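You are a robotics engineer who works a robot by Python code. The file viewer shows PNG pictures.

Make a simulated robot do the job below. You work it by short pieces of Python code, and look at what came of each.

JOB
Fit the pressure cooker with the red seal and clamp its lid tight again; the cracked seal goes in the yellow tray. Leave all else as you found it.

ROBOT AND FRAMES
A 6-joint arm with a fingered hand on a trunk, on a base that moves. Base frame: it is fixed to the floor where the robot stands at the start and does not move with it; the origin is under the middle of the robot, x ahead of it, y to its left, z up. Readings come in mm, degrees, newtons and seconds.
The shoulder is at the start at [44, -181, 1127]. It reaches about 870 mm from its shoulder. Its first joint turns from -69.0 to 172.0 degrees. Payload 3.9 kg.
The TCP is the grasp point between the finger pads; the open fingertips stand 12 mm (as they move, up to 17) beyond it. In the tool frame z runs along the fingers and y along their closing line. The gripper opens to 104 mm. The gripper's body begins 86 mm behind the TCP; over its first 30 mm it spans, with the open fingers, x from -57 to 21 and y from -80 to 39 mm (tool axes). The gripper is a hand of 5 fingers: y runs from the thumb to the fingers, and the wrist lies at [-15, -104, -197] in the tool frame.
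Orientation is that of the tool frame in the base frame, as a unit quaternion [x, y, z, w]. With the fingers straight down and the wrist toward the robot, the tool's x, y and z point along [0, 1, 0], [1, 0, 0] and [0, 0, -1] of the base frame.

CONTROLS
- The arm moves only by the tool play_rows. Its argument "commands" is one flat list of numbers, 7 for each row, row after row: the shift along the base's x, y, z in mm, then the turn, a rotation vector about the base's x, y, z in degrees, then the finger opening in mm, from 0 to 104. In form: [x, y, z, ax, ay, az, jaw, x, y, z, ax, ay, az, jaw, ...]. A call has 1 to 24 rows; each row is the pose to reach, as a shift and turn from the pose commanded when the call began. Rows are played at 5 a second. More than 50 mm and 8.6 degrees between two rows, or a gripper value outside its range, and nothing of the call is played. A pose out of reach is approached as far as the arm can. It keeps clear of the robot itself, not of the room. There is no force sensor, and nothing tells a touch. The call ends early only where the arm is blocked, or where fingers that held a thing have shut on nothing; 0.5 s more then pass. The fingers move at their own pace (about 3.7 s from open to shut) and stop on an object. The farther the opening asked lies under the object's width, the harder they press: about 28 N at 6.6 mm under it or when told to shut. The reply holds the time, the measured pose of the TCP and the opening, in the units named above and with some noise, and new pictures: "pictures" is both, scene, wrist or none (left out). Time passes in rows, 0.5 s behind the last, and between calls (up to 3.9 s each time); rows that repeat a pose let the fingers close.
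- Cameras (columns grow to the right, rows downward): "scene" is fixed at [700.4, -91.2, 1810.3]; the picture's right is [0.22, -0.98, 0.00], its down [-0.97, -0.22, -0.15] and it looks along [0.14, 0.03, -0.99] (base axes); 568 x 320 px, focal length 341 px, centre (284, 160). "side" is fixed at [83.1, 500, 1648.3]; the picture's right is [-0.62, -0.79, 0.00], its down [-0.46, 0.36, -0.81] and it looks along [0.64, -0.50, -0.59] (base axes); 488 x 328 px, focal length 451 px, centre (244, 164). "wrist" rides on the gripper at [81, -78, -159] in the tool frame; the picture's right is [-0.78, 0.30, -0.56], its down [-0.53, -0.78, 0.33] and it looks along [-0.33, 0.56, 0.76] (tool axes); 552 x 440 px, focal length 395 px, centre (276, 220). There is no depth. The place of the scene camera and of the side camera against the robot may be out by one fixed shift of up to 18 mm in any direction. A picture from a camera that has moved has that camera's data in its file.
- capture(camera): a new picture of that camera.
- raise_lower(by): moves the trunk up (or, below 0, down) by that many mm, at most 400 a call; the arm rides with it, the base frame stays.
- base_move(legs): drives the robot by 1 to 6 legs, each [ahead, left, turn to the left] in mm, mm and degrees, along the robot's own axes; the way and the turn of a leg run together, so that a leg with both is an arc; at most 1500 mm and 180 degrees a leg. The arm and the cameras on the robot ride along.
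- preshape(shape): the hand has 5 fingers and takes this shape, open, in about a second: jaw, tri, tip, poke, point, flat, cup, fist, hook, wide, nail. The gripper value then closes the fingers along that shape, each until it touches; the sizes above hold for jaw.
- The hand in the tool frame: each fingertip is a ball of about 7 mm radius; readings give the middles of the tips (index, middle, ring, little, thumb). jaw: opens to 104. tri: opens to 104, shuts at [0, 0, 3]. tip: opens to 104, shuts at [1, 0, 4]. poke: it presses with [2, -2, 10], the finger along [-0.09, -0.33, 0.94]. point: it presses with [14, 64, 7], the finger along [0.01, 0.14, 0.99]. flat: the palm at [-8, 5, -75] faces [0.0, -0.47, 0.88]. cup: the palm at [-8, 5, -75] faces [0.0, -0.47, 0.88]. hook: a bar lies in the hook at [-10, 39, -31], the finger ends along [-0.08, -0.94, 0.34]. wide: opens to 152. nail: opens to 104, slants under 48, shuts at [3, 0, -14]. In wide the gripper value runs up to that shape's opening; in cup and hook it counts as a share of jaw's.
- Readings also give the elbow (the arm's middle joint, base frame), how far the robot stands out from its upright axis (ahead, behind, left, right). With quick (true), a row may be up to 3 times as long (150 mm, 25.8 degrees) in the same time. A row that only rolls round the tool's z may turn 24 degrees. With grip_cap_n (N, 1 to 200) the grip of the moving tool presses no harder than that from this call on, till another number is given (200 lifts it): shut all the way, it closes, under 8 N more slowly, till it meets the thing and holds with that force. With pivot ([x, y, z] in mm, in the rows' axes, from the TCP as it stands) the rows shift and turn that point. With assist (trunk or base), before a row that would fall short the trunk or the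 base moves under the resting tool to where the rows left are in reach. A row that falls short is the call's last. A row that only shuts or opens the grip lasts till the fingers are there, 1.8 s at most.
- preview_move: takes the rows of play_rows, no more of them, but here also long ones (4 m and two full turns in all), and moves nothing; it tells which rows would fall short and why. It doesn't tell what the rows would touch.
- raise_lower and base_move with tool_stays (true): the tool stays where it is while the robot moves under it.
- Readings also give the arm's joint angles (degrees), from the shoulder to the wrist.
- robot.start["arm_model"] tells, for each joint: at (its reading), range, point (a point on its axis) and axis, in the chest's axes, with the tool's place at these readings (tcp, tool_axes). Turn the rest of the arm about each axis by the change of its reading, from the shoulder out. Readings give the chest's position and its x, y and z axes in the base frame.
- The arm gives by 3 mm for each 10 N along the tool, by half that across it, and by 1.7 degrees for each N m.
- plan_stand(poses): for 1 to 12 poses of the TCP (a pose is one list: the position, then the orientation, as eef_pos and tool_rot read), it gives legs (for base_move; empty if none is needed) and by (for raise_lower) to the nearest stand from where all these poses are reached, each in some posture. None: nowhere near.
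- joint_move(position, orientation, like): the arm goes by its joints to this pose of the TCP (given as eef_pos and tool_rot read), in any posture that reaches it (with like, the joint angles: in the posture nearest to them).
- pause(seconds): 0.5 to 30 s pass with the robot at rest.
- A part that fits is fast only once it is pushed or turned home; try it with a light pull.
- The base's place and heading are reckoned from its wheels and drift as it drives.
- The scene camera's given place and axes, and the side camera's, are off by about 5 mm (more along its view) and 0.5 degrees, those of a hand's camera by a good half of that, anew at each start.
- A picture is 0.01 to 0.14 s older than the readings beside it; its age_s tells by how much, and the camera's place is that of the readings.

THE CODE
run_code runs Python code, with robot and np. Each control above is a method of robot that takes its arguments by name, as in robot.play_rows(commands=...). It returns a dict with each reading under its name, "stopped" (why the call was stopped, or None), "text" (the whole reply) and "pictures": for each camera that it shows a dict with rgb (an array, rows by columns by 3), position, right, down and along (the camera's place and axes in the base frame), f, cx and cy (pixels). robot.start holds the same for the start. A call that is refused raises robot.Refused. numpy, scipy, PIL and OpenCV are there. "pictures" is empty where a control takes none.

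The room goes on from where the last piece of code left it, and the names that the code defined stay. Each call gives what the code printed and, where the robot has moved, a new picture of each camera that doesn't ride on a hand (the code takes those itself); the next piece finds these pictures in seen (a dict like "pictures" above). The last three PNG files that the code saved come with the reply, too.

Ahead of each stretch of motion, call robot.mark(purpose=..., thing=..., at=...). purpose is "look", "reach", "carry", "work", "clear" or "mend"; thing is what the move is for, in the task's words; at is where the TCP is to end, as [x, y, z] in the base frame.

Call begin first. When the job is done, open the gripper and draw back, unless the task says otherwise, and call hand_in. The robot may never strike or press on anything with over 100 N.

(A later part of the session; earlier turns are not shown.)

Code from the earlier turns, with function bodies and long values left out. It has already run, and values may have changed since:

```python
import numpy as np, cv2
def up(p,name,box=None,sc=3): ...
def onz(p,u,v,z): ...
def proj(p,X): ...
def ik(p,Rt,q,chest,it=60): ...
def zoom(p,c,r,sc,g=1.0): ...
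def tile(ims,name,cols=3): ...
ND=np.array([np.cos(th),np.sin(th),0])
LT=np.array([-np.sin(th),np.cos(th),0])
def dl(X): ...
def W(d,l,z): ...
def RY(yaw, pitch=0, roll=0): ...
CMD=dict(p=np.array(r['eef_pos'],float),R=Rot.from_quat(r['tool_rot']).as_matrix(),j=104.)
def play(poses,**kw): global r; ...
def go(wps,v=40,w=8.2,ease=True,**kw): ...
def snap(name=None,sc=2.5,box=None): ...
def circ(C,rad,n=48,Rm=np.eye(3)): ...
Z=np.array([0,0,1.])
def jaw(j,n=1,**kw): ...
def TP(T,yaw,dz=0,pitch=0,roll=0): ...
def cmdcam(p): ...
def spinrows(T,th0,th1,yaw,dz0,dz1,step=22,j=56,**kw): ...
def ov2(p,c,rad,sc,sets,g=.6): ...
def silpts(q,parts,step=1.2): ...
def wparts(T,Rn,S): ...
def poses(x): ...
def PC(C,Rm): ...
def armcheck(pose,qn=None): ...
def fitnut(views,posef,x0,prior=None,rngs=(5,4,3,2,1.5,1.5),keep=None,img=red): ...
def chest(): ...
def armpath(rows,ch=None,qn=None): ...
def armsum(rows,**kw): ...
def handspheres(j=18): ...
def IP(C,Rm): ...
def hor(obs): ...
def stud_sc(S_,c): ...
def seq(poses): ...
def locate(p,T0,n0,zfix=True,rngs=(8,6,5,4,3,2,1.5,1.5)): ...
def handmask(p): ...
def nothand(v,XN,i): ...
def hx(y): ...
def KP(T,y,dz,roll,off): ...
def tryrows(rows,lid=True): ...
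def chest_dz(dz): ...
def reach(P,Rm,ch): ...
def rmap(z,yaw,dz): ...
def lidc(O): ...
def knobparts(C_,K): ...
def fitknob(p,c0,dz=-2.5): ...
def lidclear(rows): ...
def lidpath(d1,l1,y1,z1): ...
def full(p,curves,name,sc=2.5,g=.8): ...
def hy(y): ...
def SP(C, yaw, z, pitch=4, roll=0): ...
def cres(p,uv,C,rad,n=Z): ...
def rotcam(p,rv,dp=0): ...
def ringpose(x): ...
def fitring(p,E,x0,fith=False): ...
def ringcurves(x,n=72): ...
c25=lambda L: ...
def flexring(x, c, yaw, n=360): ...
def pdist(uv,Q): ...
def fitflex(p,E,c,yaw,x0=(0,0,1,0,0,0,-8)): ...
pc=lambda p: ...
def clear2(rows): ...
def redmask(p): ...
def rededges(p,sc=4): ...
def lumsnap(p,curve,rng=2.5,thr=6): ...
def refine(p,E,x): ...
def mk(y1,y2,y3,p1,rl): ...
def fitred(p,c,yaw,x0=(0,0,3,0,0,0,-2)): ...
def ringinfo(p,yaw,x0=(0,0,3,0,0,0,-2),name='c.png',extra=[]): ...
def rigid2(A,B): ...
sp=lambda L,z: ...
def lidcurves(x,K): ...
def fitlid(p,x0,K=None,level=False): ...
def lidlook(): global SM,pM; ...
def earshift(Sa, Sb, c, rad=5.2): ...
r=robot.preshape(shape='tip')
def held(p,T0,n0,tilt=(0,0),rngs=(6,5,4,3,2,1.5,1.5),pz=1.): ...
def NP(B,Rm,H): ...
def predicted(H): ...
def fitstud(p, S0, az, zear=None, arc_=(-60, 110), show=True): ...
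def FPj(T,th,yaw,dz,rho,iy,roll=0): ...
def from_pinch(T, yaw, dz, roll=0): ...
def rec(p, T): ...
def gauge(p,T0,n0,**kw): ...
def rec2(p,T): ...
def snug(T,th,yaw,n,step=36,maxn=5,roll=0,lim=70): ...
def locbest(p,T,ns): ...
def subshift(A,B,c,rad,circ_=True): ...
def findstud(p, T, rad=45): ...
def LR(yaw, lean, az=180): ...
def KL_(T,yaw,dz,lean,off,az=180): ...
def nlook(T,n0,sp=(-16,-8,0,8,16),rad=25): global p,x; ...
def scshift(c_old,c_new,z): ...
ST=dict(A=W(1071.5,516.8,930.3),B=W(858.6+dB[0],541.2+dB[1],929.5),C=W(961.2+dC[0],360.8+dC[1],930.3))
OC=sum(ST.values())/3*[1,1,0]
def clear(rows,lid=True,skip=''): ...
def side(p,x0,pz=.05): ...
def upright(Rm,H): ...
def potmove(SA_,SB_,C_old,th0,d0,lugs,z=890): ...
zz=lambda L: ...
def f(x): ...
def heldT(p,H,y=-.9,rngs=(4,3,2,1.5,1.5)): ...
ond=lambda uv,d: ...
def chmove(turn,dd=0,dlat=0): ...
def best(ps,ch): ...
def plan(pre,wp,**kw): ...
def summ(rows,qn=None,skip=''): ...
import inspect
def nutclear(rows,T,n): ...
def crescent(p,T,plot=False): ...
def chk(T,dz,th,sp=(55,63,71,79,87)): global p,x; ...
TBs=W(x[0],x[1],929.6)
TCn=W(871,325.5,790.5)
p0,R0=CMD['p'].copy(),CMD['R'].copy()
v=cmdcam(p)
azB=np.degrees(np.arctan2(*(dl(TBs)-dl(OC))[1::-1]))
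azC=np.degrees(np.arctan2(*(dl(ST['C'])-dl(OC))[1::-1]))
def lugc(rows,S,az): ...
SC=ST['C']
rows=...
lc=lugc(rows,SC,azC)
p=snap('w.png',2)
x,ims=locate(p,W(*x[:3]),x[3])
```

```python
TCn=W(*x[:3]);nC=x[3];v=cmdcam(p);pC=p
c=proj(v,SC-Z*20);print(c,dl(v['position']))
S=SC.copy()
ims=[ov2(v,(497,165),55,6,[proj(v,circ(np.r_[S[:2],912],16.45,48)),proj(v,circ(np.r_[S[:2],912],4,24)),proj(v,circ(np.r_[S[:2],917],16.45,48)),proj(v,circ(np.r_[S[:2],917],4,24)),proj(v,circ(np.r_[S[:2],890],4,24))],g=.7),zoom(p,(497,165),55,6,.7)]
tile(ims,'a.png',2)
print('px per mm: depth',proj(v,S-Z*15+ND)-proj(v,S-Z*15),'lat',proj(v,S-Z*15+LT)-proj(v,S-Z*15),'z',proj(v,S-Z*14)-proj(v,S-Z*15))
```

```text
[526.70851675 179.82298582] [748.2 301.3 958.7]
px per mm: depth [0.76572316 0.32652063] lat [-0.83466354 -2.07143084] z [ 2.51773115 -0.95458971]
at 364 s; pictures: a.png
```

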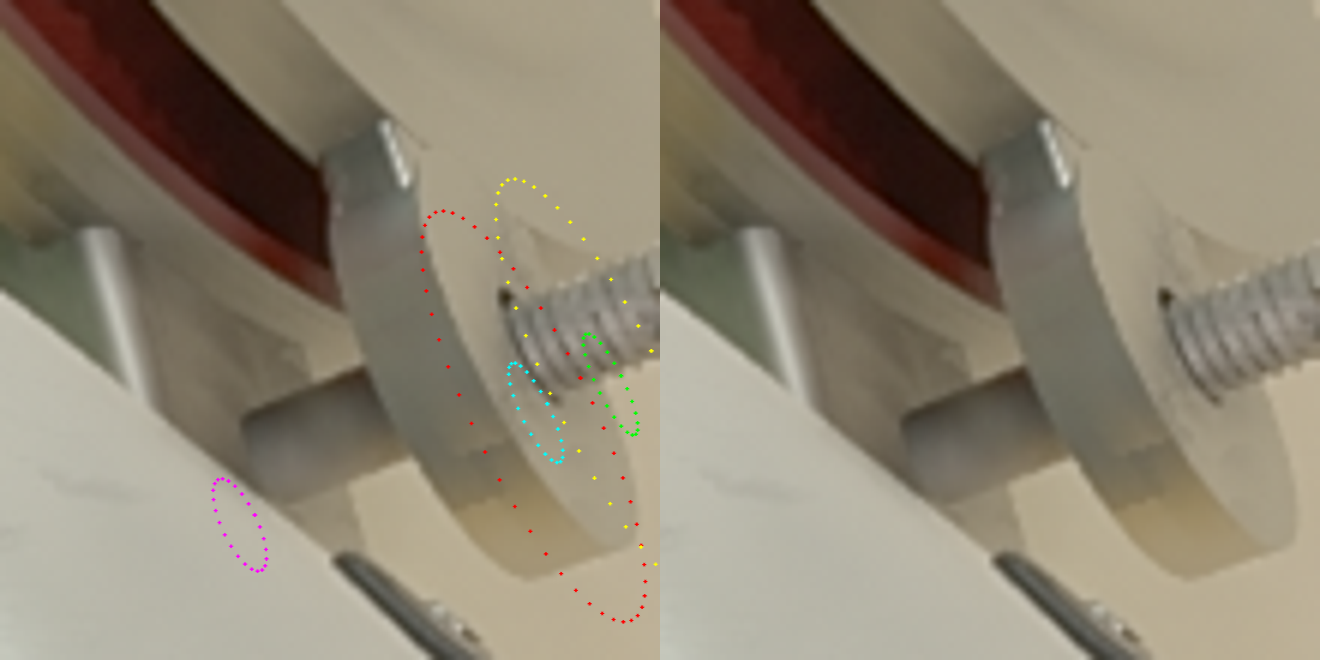

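```python
SC=W(944,356.3,930);ST['C']=SC
go([(*TP(TCn,57,-1.7,3,-4),32,12)]);jaw(0,3,grip_cap_n=12);p=snap()
x,ims,H=held(p,TCn,nC);tile([ims[0],zoom(p,(255,305),82,4,.6)],'a.png',2)
```

```text
t 365.2 stopped None cmd [868.6 325.5 785.9] yaw 57.0 err [ 0.8 -0.2  1.1] [ 0.3 -0.2 -0.1] open 31.5
   q [-15.3, 66.6, 0.0, 80.0, 101.7, -37.9, -56.6] elbow [ 522.9  206.8 1128.1] trunk [-366.0, 91.0] tips [0.2, 23.3, 4.3] [0.1, -24.2, 2.9]
t 367.3 stopped None cmd [868.6 325.5 785.9] yaw 57.0 err [-0.8 -1.6  0.8] [ 0.3 -0.2 -0.1] open 10.9
   q [-15.2, 66.5, 0.0, 79.9, 101.7, -38.0, -56.6] elbow [ 522.9  206.8 1128.1] trunk [-366.0, 91.0] tips [2.4, 8.8, 4.6] [-0.2, -17.2, 3.2]
pic 129 cam in cmd tool [  79.6  -78.9 -159. ] [-0.3365  0.5574  0.759 ] [-0.7777  0.29   -0.5578]
fit [867.1, 322.3, 790.3, 44.8, -0.7, 0.6] n [133] med 0.11
   base [866.9 322.1 771.5] in tool: top [-0.8 -3.2 -4.5] base [ 0.6 -4.5 14.2]
at 367 s; pictures: scene, side, a.png
```

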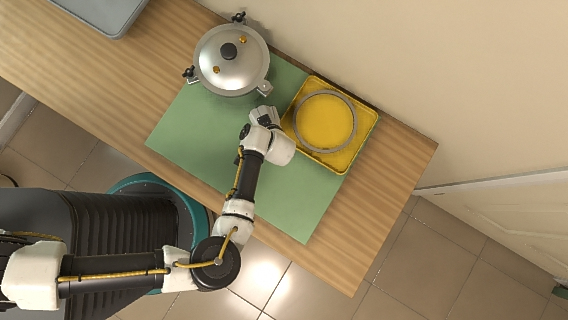

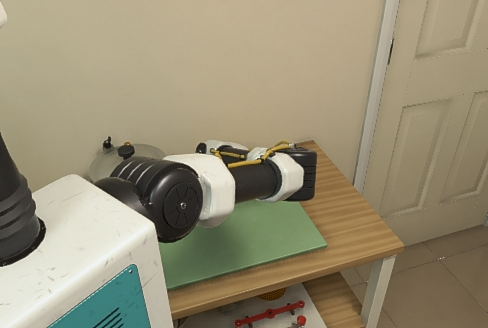

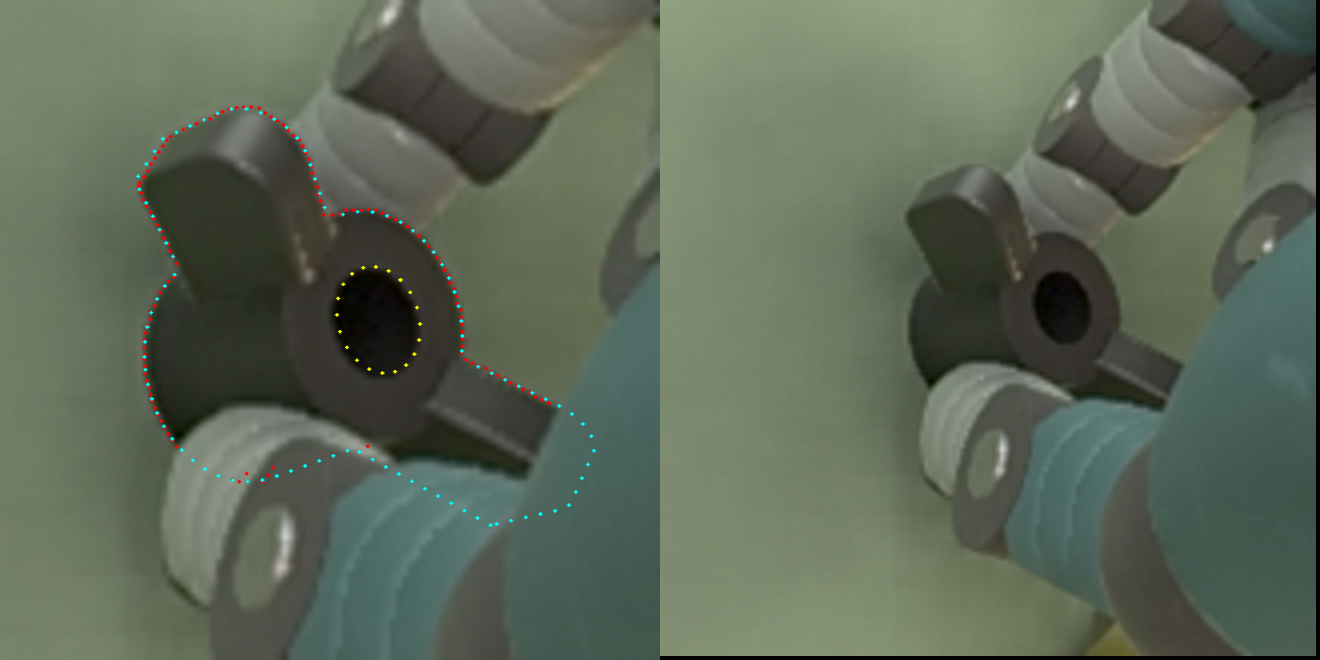

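```python
p0,R0=CMD['p'].copy(),CMD['R'].copy();RC=RY(60,3,-4)
rows=plan([],[(p0+Z*22,R0,0,16),(W(897,287,865),RY(60,2,-3),0),(W(938,286,972),RC,0),(*NP(SC+Z*40,RC,H),0,26),(*NP(SC+Z*18,RC,H),0,14)],w=8.2)
summ(rows,skip='C');lc=lugc(rows,SC,azC);print(lc);assert min(lc)>9
robot.mark(purpose='carry',thing='wing nut',at=NP(SC-Z*13,RC,H)[0].tolist())
play(rows);p=snap('w.png',2)
x,ims,H=held(p,*predicted(H));v=cmdcam(p);c=proj(v,SC-Z*8)
tile([ims[0],ov2(v,c,22,15,[proj(v,circ(SC,4,36)),proj(v,circ(SC-Z*16.5,4,36))],g=.7)],'a.png',2)
print('px per mm: depth',proj(v,SC+ND)-proj(v,SC),'lat',proj(v,SC+LT)-proj(v,SC),'z',proj(v,SC+Z)-proj(v,SC))
```

```text
12 err 0.0 [-16.  66.   0.  72.  93. -62. -63.] [ 10.  81.   0.  81. 115. -39. -44.] [4. 6. 0. 4. 7. 6. 5.] {'pot': (34, 11), 'dome': (34, 0), 'stud': (155, 2), 'lug': (20, 14), 'wall': (120, 17), 'floor': (10, 5)} every row is in reach
fingertips at the last pose, as now bent (base f
[17, 20, 19, 26, 42, 58, 71, 77, 78, 77, 66, 60]
t 370.1 stopped None cmd [945.5 359.8 962.4] yaw 60.0 err [ 1.3  0.2 -0. ] [ 0.4 -0.4 -0.4] open 10.5
   q [6.7, 74.0, 0.0, 81.8, 96.6, -59.0, -43.5] elbow [ 569.7  220.2 1175.7] trunk [-366.0, 91.0] tips [2.4, 8.8, 4.6] [1.0, -17.5, 3.7]
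pic 130 cam in cmd tool [  80.   -79.8 -157.6] [-0.3341  0.5602  0.7581] [-0.7797  0.2876 -0.5562]
fit [944.0, 356.8, 966.5, 45.3, -0.0, 1.4] n [128] med 0.11
   base [943.5 356.8 947.7] in tool: top [-0.4 -3.1 -4.3] base [ 1.2 -4.3 14.4]
px per mm: depth [ 1.55962294 -0.08345773] lat [-0.18924229 -1.88100804] z [ 1.01673715 -0.3170022 ]
at 370 s; pictures: scene, side, w.png, a.png
```

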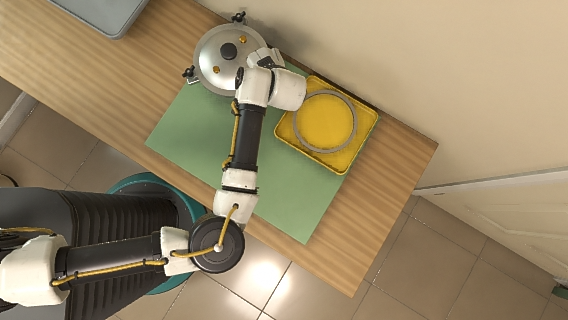

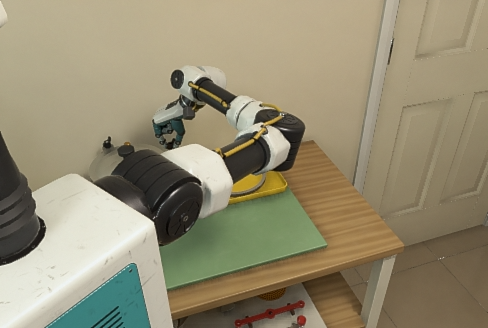

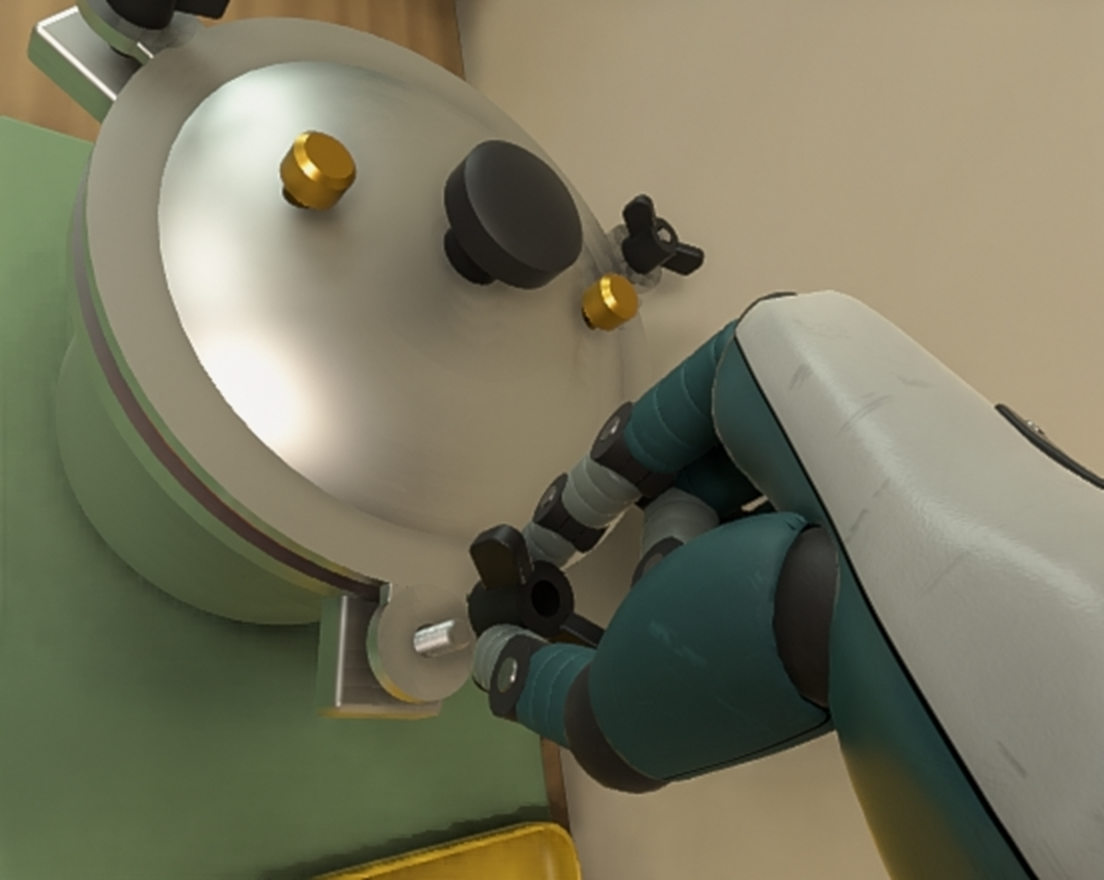

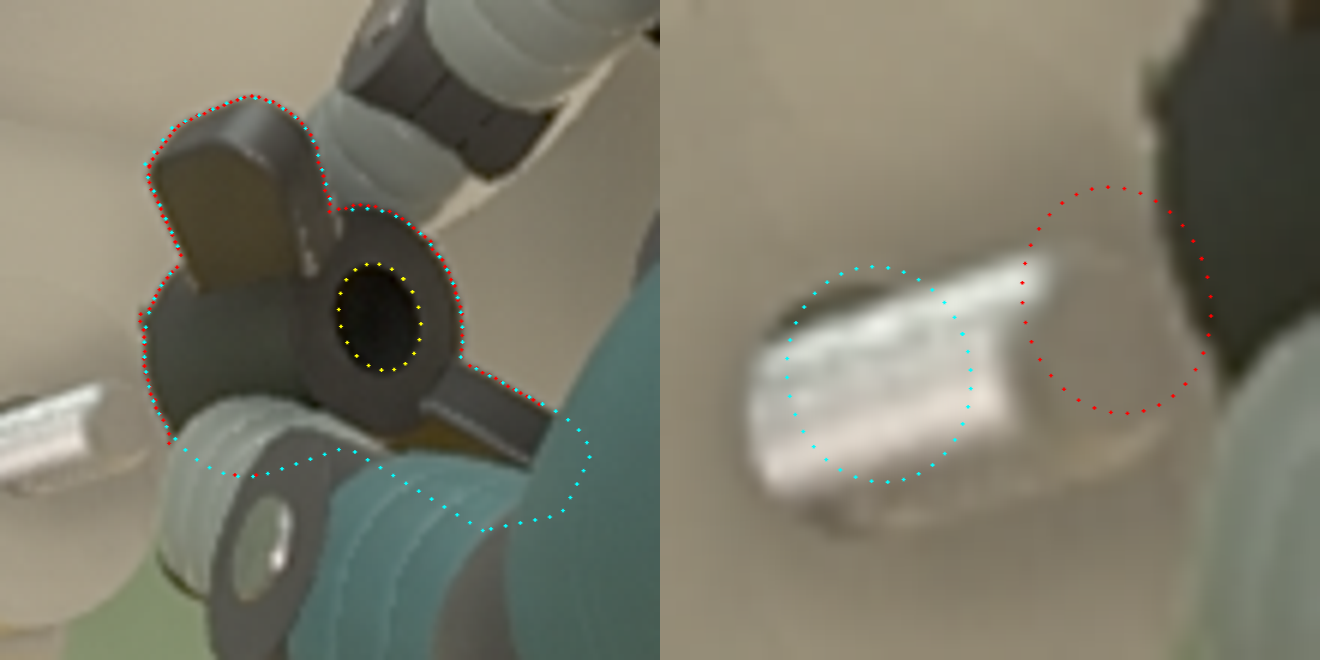

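```python
SC=W(942.5,354.5,930);ST['C']=SC;H=(H[0]+np.array([.6,-.55,-1.2]),H[1])
play([(*NP(SC+Z*d,RC,H),0) for d in(11,4,0,-2.5,-4.5)]);p=snap()
x,ims,H2=held(p,*predicted(H));tile([ims[0],zoom(p,(255,305),82,4,.6)],'a.png',2);print(H[0].round(1))
```

```text
t 371.5 stopped None cmd [945.4 357.7 939. ] yaw 60.0 err [ 0.3 -0.1  0.5] [ 0.4 -0.4 -0.2] open 10.6
   q [6.8, 70.9, 0.0, 80.2, 94.4, -58.8, -45.4] elbow [ 570.3  225.1 1157.9] trunk [-366.0, 91.0] tips [2.4, 8.8, 4.6] [1.7, -17.3, 3.2]
pic 131 cam in cmd tool [  79.6  -79.8 -158.5] [-0.3358  0.5592  0.7579] [-0.7783  0.2884 -0.5576]
fit [942.7, 355.2, 943.8, 41.5, -2.2, -3.0] n [132] med 0.11
   base [943.6 354.5 925.1] in tool: top [ 0.8 -3.2 -5.1] base [ 0.9 -4.4 13.7]
[ 0.2 -3.7 -5.5]
at 372 s; pictures: scene, side, a.png
```

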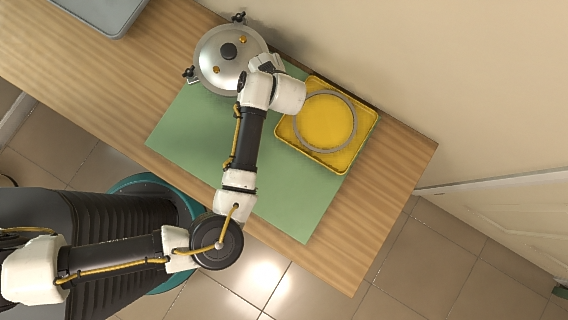

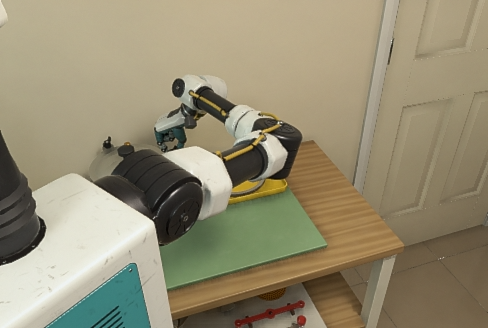

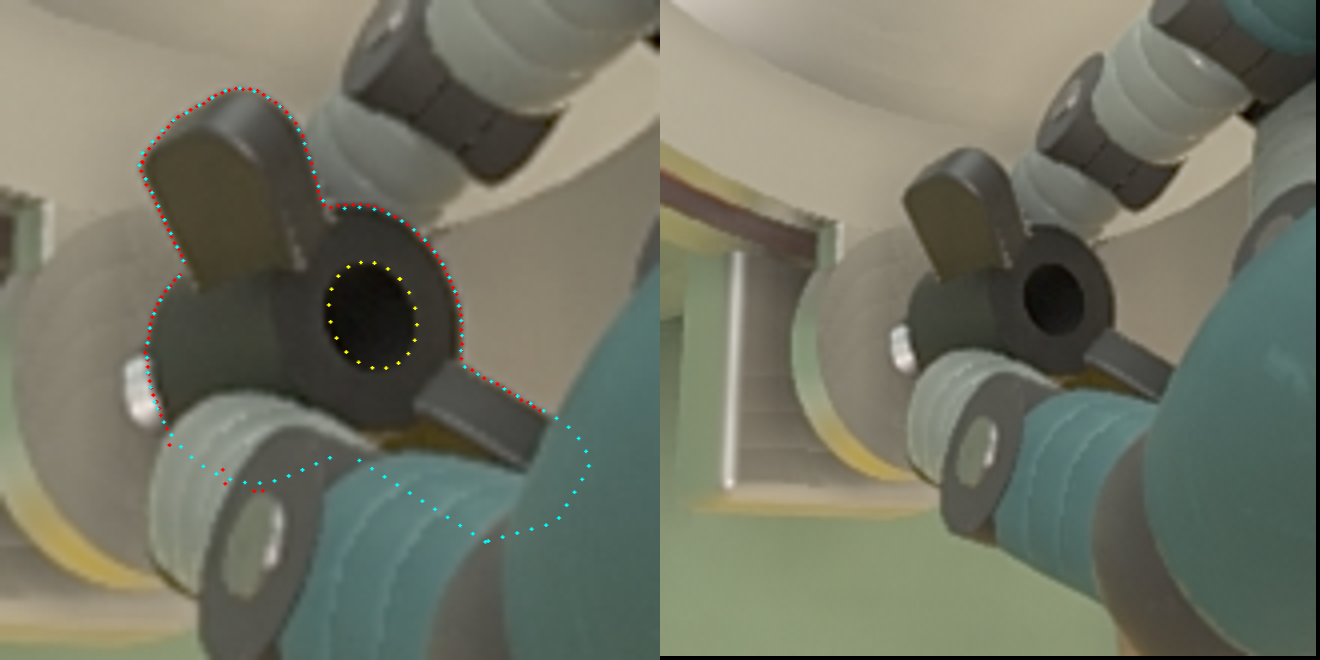

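```python
SC=W(943.1,354.3,930);ST['C']=SC
play([(*NP(SC+Z*d,RC,H),0) for d in(-8,-11.5,-14)]);p=snap()
x,ims,H2=held(p,*predicted(H2));crescent(p,W(*x[:3]));tile([ims[0],zoom(p,(272,298),22,15,.45)],'a.png',2)
ON='ABC'
rows=from_pinch(SC,60,5.5,-3)+spinrows(SC,-30,-350,60,5.5,4.5,step=30,rho=20.5,roll=-3);summ(rows,skip='C')
```

```text
t 372.5 stopped None cmd [946.  357.5 929.5] yaw 60.0 err [ 1.4 -0.2  2.2] [ 0.4 -0.4 -0.2] open 10.9
   q [7.5, 69.4, 0.0, 79.2, 93.3, -59.2, -46.2] elbow [ 569.6  228.7 1148.6] trunk [-366.0, 91.0] tips [2.3, 10.1, 4.3] [0.7, -16.9, 2.9]
pic 132 cam in cmd tool [  81.2  -78.7 -159.3] [-0.3366  0.5602  0.7568] [-0.7781  0.2874 -0.5586]
fit [944.6, 355.0, 934.3, 41.8, -0.8, 0.6] n [127] med 0.11
   base [944.4 354.7 915.5] in tool: top [-0.4 -2.6 -4.9] base [ 1.  -3.9 13.8]
   crescent 7.00 mm (-3.5..6.2 px)
16 err 157.6 [-59.  66.   0.  50.  87. -69. -93.] [ 15. 124.   0.  79. 164. -35. -46.] [12. 10.  0.  7. 16.  9. 12.] {'pot': (8, 0), 'dome': (8, 0), 'stud': (141, 2), 'lug': (6, 5), 'wall': (113, 17), 'floor': (146, 5)} would fall short: row 10 (row 10: the arm can't take that pose from th
at 373 s; pictures: scene, side, a.png
```

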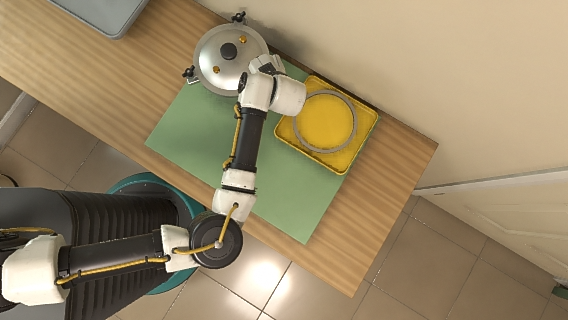

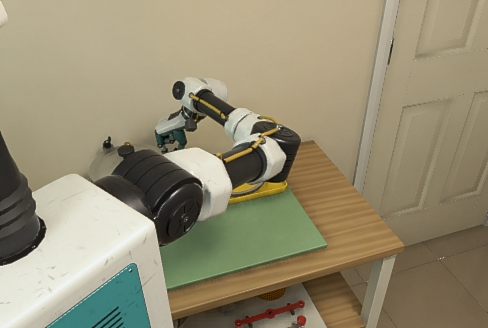

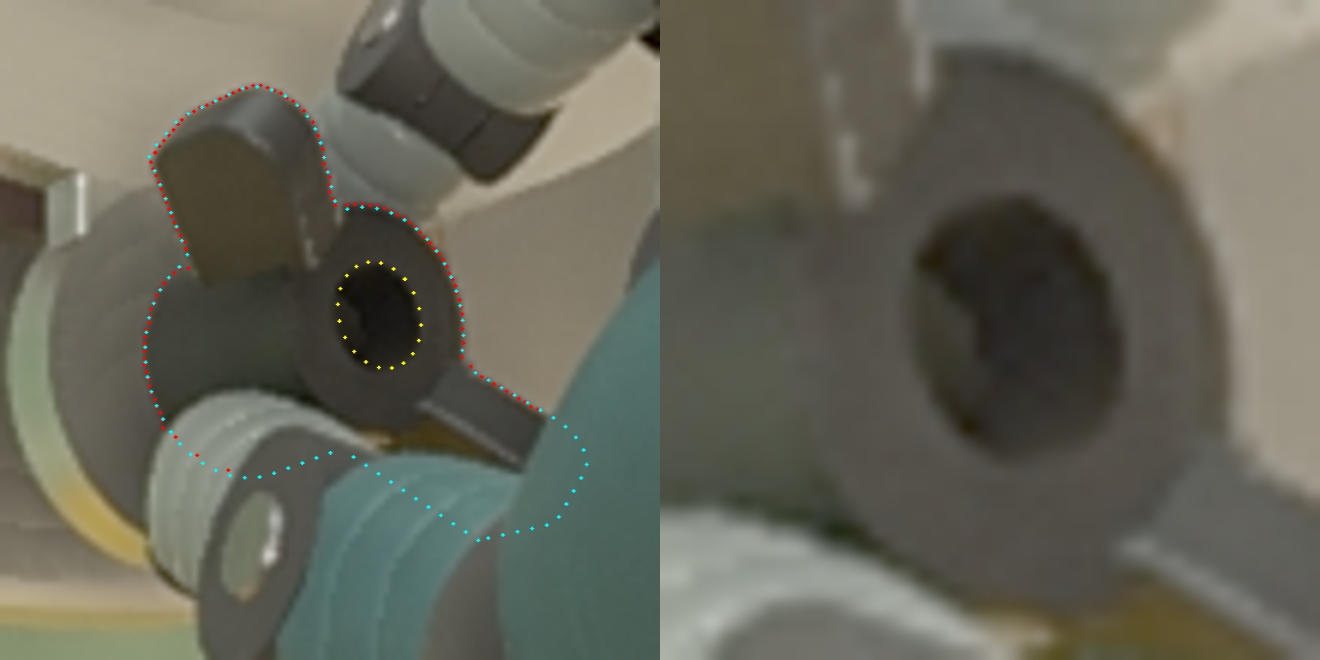

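```python
TCs=W(943.7,354.6,929.6)
for yw,pt,ro in((60,0,0),(60,0,2),(64,0,0),(68,0,0),(68,0,-3),(60,-4,0),(64,-3,0),(72,0,-3)):
    rows=from_pinch(TCs,yw,5.5,ro)+spinrows(TCs,yw-90,-350,yw,5.5,0,step=30,rho=20.5,roll=ro,pitch=pt);print(yw,pt,ro,end=' ');summ(rows,qn=np.array(r['joint angles']),skip='C')
```

```text
60 0 0 16 err 0.0 [ -9.  63.   0.  66.  86. -75. -54.] [ 21.  84.   0.  81. 115. -52. -46.] [ 9.  5.  0.  6.  7. 11.  3.] {'pot': (8, 0), 'dome': (7, 0), 'stud': (140, 2), 'lug': (6, 5), 'wall': (108, 17), 'floor': (146, 5)} 
60 0 2 16 err 0.0 [ -3.  62.   0.  63.  85. -78. -54.] [ 25.  80.   0.  79. 110. -58. -46.] [12.  5.  0.  9.  6. 14.  3.] {'pot': (8, 0), 'dome': (7, 0), 'stud': (139, 2), 'lug': (6, 5), 'wall': (106, 17), 'floor': (146, 5)} 
64 0 0 16 err 0.0 [ -1.  61.   0.  61.  85. -80. -59.] [ 26.  78.   0.  78. 108. -61. -47.] [12.  6.  0.  9.  6. 15.  6.] {'pot': (8, 0), 'dome': (6, 0), 'stud': (140, 2), 'lug': (6, 5), 'wall': (106, 17), 'floor': (146, 5)} 
68 0 0 16 err 0.0 [  6.  59.   0.  56.  82. -84. -65.] [ 32.  74.   0.  77. 104. -62. -47.] [16.  7.  0. 13.  7. 19. 11.] {'pot': (8, 0), 'dome': (6, 0), 'stud': (142, 2), 'lug': (6, 5), 'wall': (104, 17), 'floor': (146, 5)} 
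68 0 -3 16 err 0.0 [ -1.  62.   0.  62.  85. -79. -64.] [ 26.  79.   0.  78. 109. -61. -47.] [11.  5.  0.  8.  6. 14. 10.] {'pot': (8, 0), 'dome': (6, 0), 'stud': (142, 2), 'lug': (6, 5), 'wall': (108, 17), 'floor': (146, 5)} 
60 -4 0 16 err 0.0 [ -3.  62.   0.  66.  81. -78. -53.] [ 23.  80.   0.  82. 103. -59. -42.] [ 9.  5.  0.  6.  6. 11.  3.] {'pot': (8, 0), 'dome': (7, 0), 'stud': (140, 2), 'lug': (6, 5), 'wall': (108, 17), 'floor': (146, 5)} 
64 -3 0 16 err 0.0 [  2.  60.   0.  61.  81. -81. -59.] [ 27.  76.   0.  79. 102. -62. -47.] [12.  6.  0.  9.  6. 15.  6.] {'pot': (8, 0), 'dome': (6, 0), 'stud': (140, 2), 'lug': (6, 5), 'wall': (106, 17), 'floor': (146, 5)} 
72 0 -3 17 err 0.0 [  6.  60.   0.  56.  83. -84. -70.] [ 31.  74.   0.  77. 104. -62. -47.] [15.  7.  0. 11.  6. 18. 15.] {'pot': (8, 0), 'dome': (5, 0), 'stud': (142, 2), 'lug': (6, 5), 'wall': (107, 17), 'floor': (146, 5)}
at 373 s; pictures: none, as the robot has not moved
```

```python
rows=from_pinch(TCs,60,5.5,1)+spinrows(TCs,-30,-1330,60,5.5,1.2,step=30,rho=20.5,roll=1)
rows[1]=(*FPj(TCs,52,60,1.5,24,26,-1),56)
robot.mark(purpose='work',thing='wing nut',at=rows[-1][0].tolist())
play(rows,grip_cap_n=200)
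lag=chk(TCs,1.2,110);rec2(p,W(*x[:3]));up(p,'w.png',None,2)
```

```text
t 384.6 stopped None cmd [919.7 343.3 933.6] yaw 60.0 err [ 0.7 -0.   0.4] [ 0.2  0.  -0.3] open 56.7
   q [2.8, 74.5, 0.0, 79.7, 100.5, -61.1, -45.1] elbow [ 567.   215.5 1172.4] trunk [-366.0, 91.0] tips [0.5, 36.0, 3.9] [0.6, -35.6, 3.4]
pic 133 cam in cmd tool [  80.8  -77.9 -159.1] [-0.3347  0.5577  0.7596] [-0.7791  0.2896 -0.556 ]
nut [945.3 354.7 930.8 169.6] [(3938, 170), (3938, 170), (3938, -10), (2084, 13), (2094, 13)]
   crescent 1.99 mm (3.3..5.7 px)
=> lag 59.6 shift [1.6 0.1]
   blob recess 1.13 side -0.11 area 87
at 385 s; pictures: scene, side, a.png, w.png
```

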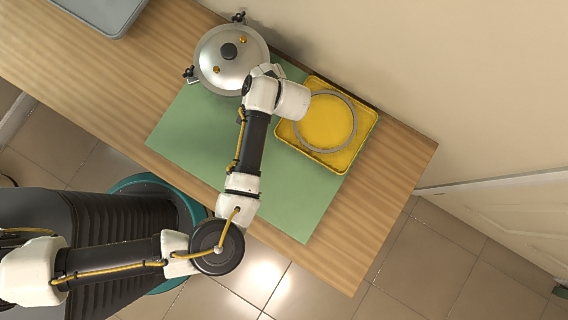

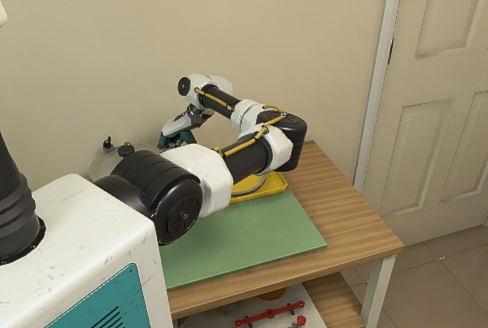

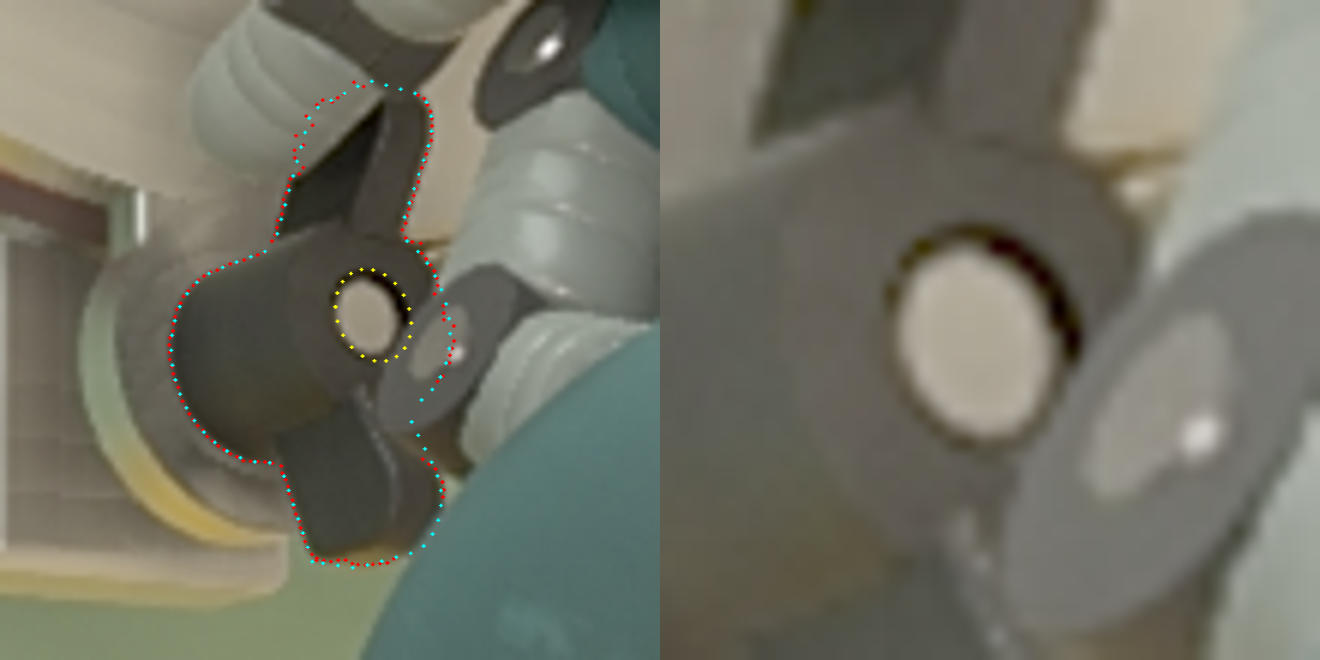

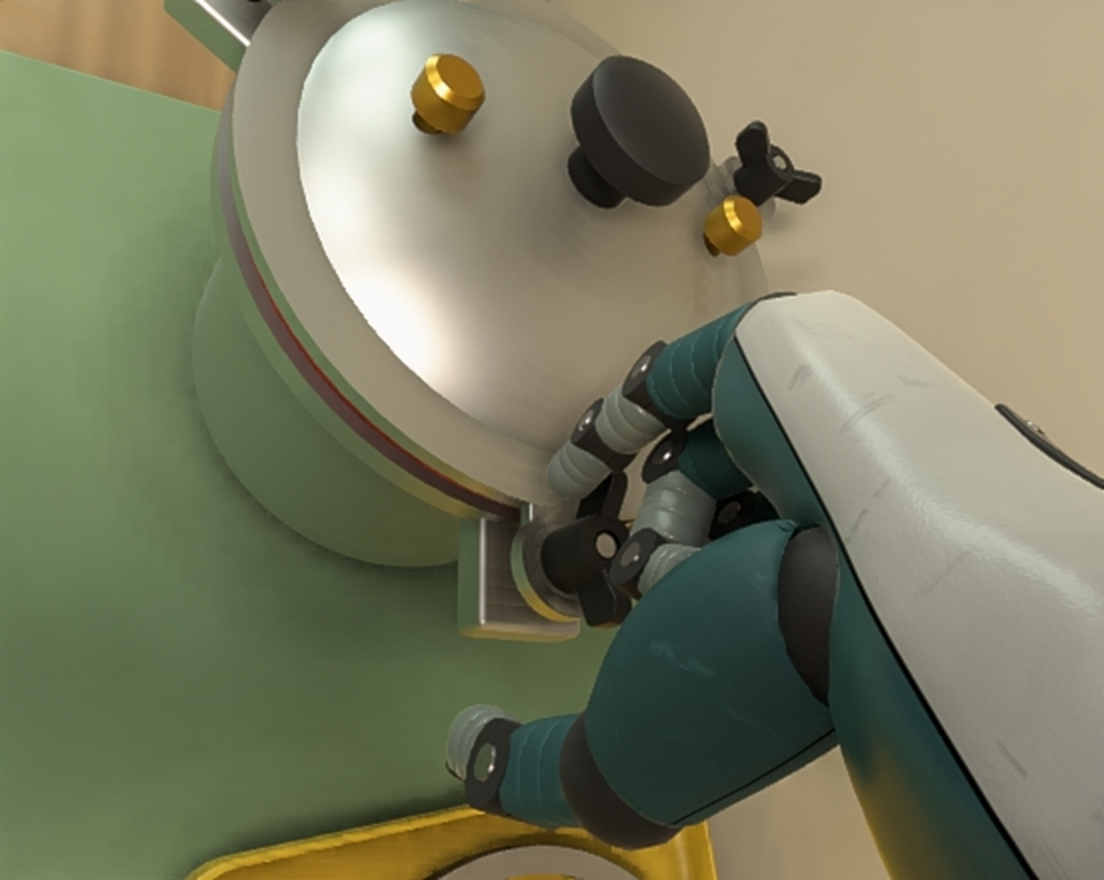

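```python
TCs=W(944.6,354.7,929.6);nC=x[3]
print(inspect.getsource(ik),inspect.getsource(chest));print([(j['range']) for j in robot.start['arm_model']['joints']] if 'joints' in robot.start['arm_model'] else robot.start['arm_model'])
```

```text
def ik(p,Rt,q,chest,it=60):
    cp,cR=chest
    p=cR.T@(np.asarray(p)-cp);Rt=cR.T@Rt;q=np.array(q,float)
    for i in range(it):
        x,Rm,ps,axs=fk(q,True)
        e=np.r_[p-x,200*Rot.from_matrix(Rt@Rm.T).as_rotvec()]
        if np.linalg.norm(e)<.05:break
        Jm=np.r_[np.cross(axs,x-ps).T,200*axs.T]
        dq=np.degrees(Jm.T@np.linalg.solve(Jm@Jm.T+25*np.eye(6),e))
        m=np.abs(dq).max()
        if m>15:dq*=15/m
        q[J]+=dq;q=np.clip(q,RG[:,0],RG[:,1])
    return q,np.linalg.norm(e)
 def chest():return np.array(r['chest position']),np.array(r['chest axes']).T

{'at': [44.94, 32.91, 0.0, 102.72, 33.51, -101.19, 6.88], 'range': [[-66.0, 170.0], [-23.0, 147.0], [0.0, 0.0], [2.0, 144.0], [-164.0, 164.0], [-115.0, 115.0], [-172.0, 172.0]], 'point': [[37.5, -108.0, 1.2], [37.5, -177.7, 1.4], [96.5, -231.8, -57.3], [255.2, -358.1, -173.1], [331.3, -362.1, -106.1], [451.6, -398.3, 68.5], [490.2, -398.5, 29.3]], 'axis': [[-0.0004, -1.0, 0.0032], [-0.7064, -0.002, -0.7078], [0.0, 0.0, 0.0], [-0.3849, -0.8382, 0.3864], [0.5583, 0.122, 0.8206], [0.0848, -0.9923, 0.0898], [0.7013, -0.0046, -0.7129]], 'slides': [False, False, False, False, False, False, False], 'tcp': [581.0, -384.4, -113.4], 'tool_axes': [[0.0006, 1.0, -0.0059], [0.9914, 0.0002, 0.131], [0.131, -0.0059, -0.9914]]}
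at 385 s; pictures: none, as the robot has not moved
```

```python
def sweep(T,ch,lean=0,az=180,y0=62,lo=-150,hi=200):
    q_,e=min((ik(*KL_(T,y0,5.5,lean,0,az),np.array(s_,float),ch) for s_ in(r['joint angles'],[10,40,0,100,50,-70,-20])),key=lambda t:round(t[1]))
    if e>1:return None
    out=[]
    for sg in(-1,1):
        q=q_.copy();y=y0
        while lo<y<hi:
            q2,e=ik(*KL_(T,y+sg*4,5.5,lean,0,az),q,ch,it=25)
            if e>.5 or q2[1]<2 or abs(q2[5])<14 or abs(q2[5])>112 or q2[3]<20 or q2[3]>140 or np.abs(q2-q).max()>16:break
            q=q2;y+=sg*4
        out.append((y,q.round().astype(int).tolist()))
    return out
ch=chest()
for lean,az in((0,0),(15,180),(25,180),(15,135),(25,135),(15,90),(25,90),(15,0),(15,-90)):print(lean,az,[sweep(TCs,ch,lean,az,y0) for y0 in(62,90)])
for d in((0,0,-100),(0,0,-200),(0,-100,0),(0,-200,0),(0,-300,0),(0,-200,-60)):print(d,sweep(TCs,(ch[0]+W(*d),ch[1]),0,0,70),sweep(TCs,(ch[0]+W(*d),ch[1]),12,180,70))
print(dl(ch[0]))
```

```text
0 0 [[(-98, [43, 29, 0, 55, -15, -112, 102]), (94, [57, 48, 0, 31, 62, -102, -97])], [(-98, [43, 29, 0, 55, -15, -112, 102]), (94, [57, 48, 0, 31, 62, -102, -97])]]
15 180 [[(54, [-23, 92, 0, 89, 117, -20, -48]), (134, [53, 46, 0, 41, 54, -112, -132])], [(54, [-23, 92, 0, 89, 117, -20, -48]), (134, [53, 46, 0, 41, 54, -112, -132])]]
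25 180 [None, [(70, [-23, 92, 0, 85, 138, -24, -86]), (150, [39, 49, 0, 62, 58, -111, -137])]]
15 135 [[(-110, [40, 26, 0, 56, -25, -112, 120]), (126, [54, 43, 0, 42, 45, -112, -121])], [(-110, [40, 26, 0, 56, -25, -112, 120]), (126, [54, 43, 0, 42, 45, -112, -121])]]
25 135 [[(-122, [41, 24, 0, 54, -29, -112, 136]), (130, [42, 43, 0, 61, 45, -111, -116])], [(-122, [41, 24, 0, 54, -29, -112, 136]), (130, [42, 43, 0, 61, 45, -111, -116])]]
15 90 [[(-118, [58, 23, 0, 24, -32, -109, 126]), (106, [64, 41, 0, 26, 38, -105, -106])], [(-118, [58, 23, 0, 24, -32, -109, 126]), (106, [64, 41, 0, 26, 38, -105, -106])]]
25 90 [[(-110, [54, 20, 0, 24, -43, -107, 122]), (110, [64, 37, 0, 26, 26, -106, -107])], [(-110, [54, 20, 0, 24, -43, -107, 122]), (110, [64, 37, 0, 26, 26, -106, -107])]]
15 0 [[(-94, [60, 27, 0, 25, -22, -106, 92]), (66, [61, 47, 0, 26, 55, -97, -69])], None]
15 -90 [[(14, [-25, 90, 0, 90, 88, -21, 24]), (78, [47, 55, 0, 33, 87, -94, -85])], None]
(0, 0, -100) [(46, [6, 83, 0, 87, 95, -59, -21]), (90, [53, 55, 0, 52, 73, -110, -77])] [(70, [0, 89, 0, 84, 115, -54, -58]), (110, [48, 56, 0, 59, 77, -111, -95])]
(0, 0, -200) [(38, [13, 91, 0, 90, 95, -65, -7]), (74, [55, 61, 0, 66, 78, -109, -52])] [(70, [-2, 105, 0, 81, 133, -55, -61]), (82, [-21, 119, 0, 67, 162, -61, -88])]
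(0, -100, 0) [(-86, [44, 19, 0, 60, -24, -111, 96]), (110, [61, 38, 0, 32, 54, -108, -102])] [(-98, [40, 18, 0, 66, -24, -112, 113]), (126, [48, 39, 0, 54, 60, -110, -110])]
(0, -200, 0) [(-106, [64, 8, 0, 25, -26, -111, 125]), (114, [62, 28, 0, 35, 50, -107, -97])] [(-102, [49, 7, 0, 52, -31, -112, 123]), (130, [53, 28, 0, 54, 50, -111, -107])]
(0, -300, 0) [(-14, [38, 2, 0, 77, -23, -85, 40]), (110, [65, 19, 0, 33, 46, -99, -89])] [(-2, [28, 3, 0, 87, -23, -72, 32]), (142, [72, 14, 0, 22, 32, -103, -122])]
(0, -200, -60) [(-70, [49, 8, 0, 64, -34, -112, 82]), (106, [57, 32, 0, 55, 59, -111, -78])] [(-82, [46, 7, 0, 68, -38, -111, 98]), (118, [51, 32, 0, 68, 59, -111, -88])]
[ 250.2  601.3 1262.6]
at 385 s; pictures: none, as the robot has not moved
```

```python
play(spinrows(TCs,110,10,60,1.2,.85,step=25,rho=20.5,roll=1))
lag=chk(TCs,.85,10);rec2(p,W(*x[:3]))
```

```text
t 386.0 stopped None cmd [947.8 327.7 933.2] yaw 60.0 err [ 1.7  0.6 -0. ] [ 0.2 -0.1 -0.3] open 56.2
   q [20.0, 64.5, 0.0, 67.0, 88.7, -74.1, -51.1] elbow [ 595.9  253.3 1136.3] trunk [-366.0, 91.0] tips [0.5, 36.0, 3.9] [0.6, -35.6, 3.4]
pic 134 cam in cmd tool [  80.4  -78.5 -158.8] [-0.3365  0.5577  0.7588] [-0.778   0.2894 -0.5577]
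nut [943.2 355.1 930.4  75.5] [(4166, 76), (4168, 76), (4167, 76), (2131, 90), (2124, 90)]
   crescent 1.91 mm (4.2..6.4 px)
=> lag 65.5 shift [-1.4  0.4]
   blob recess 0.82 side 0.43 area 100
at 386 s; pictures: scene, side, a.png
```

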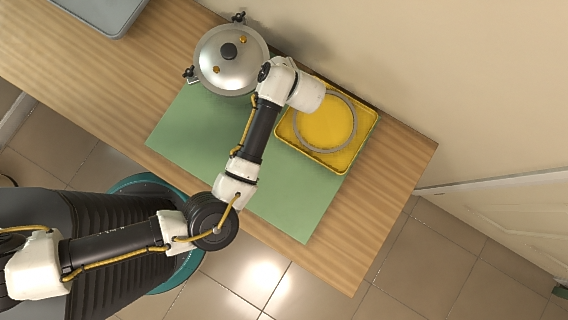

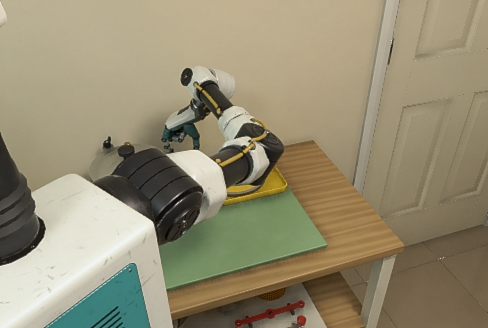

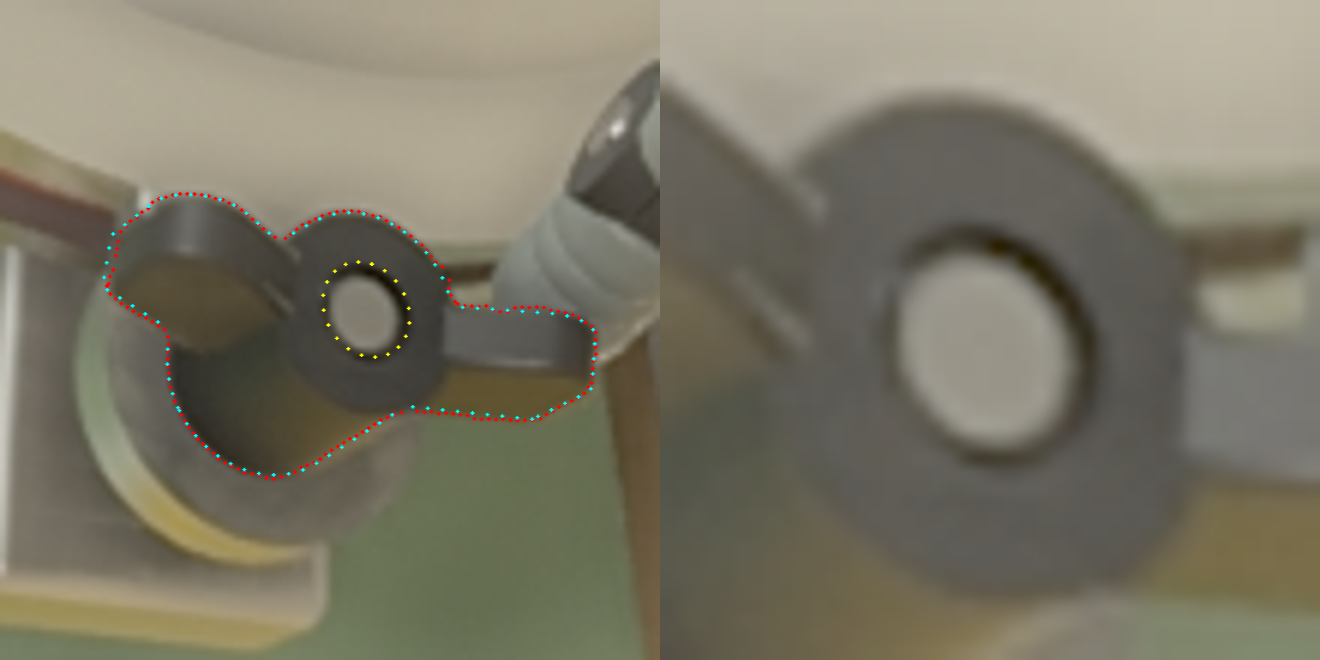

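```python
TCs=W(944,354.9,929.6);ST['C']=TCs
play(spinrows(TCs,10,-105,60,.85,.45,step=23,rho=20.5,roll=1))
lag=chk(TCs,.45,-105);up(p,'w.png',None,2)
```

```text
t 390.1 stopped None cmd [921.7 304.5 932.8] yaw 60.0 err [ 2.6 -1.4 -0.2] [ 0.1 -0.2 -0.5] open 55.1
   q [3.8, 75.5, 0.0, 72.2, 104.7, -63.6, -52.7] elbow [ 572.1  214.8 1180.9] trunk [-366.0, 91.0] tips [0.1, 33.4, 4.0] [0.6, -35.6, 3.4]
pic 135 cam in cmd tool [  80.3  -78.2 -157.8] [-0.3378  0.5547  0.7605] [-0.7792  0.2884 -0.5565]
nut [944.1 357.5 930.  147.3] [(1143, 130), (4731, 147), (4732, 147), (4731, 147), (4734, 147)]
   crescent 1.48 mm (3.5..5.3 px)
=> lag 72.3 shift [0.1 2.6]
at 390 s; pictures: scene, side, a.png, w.png
```

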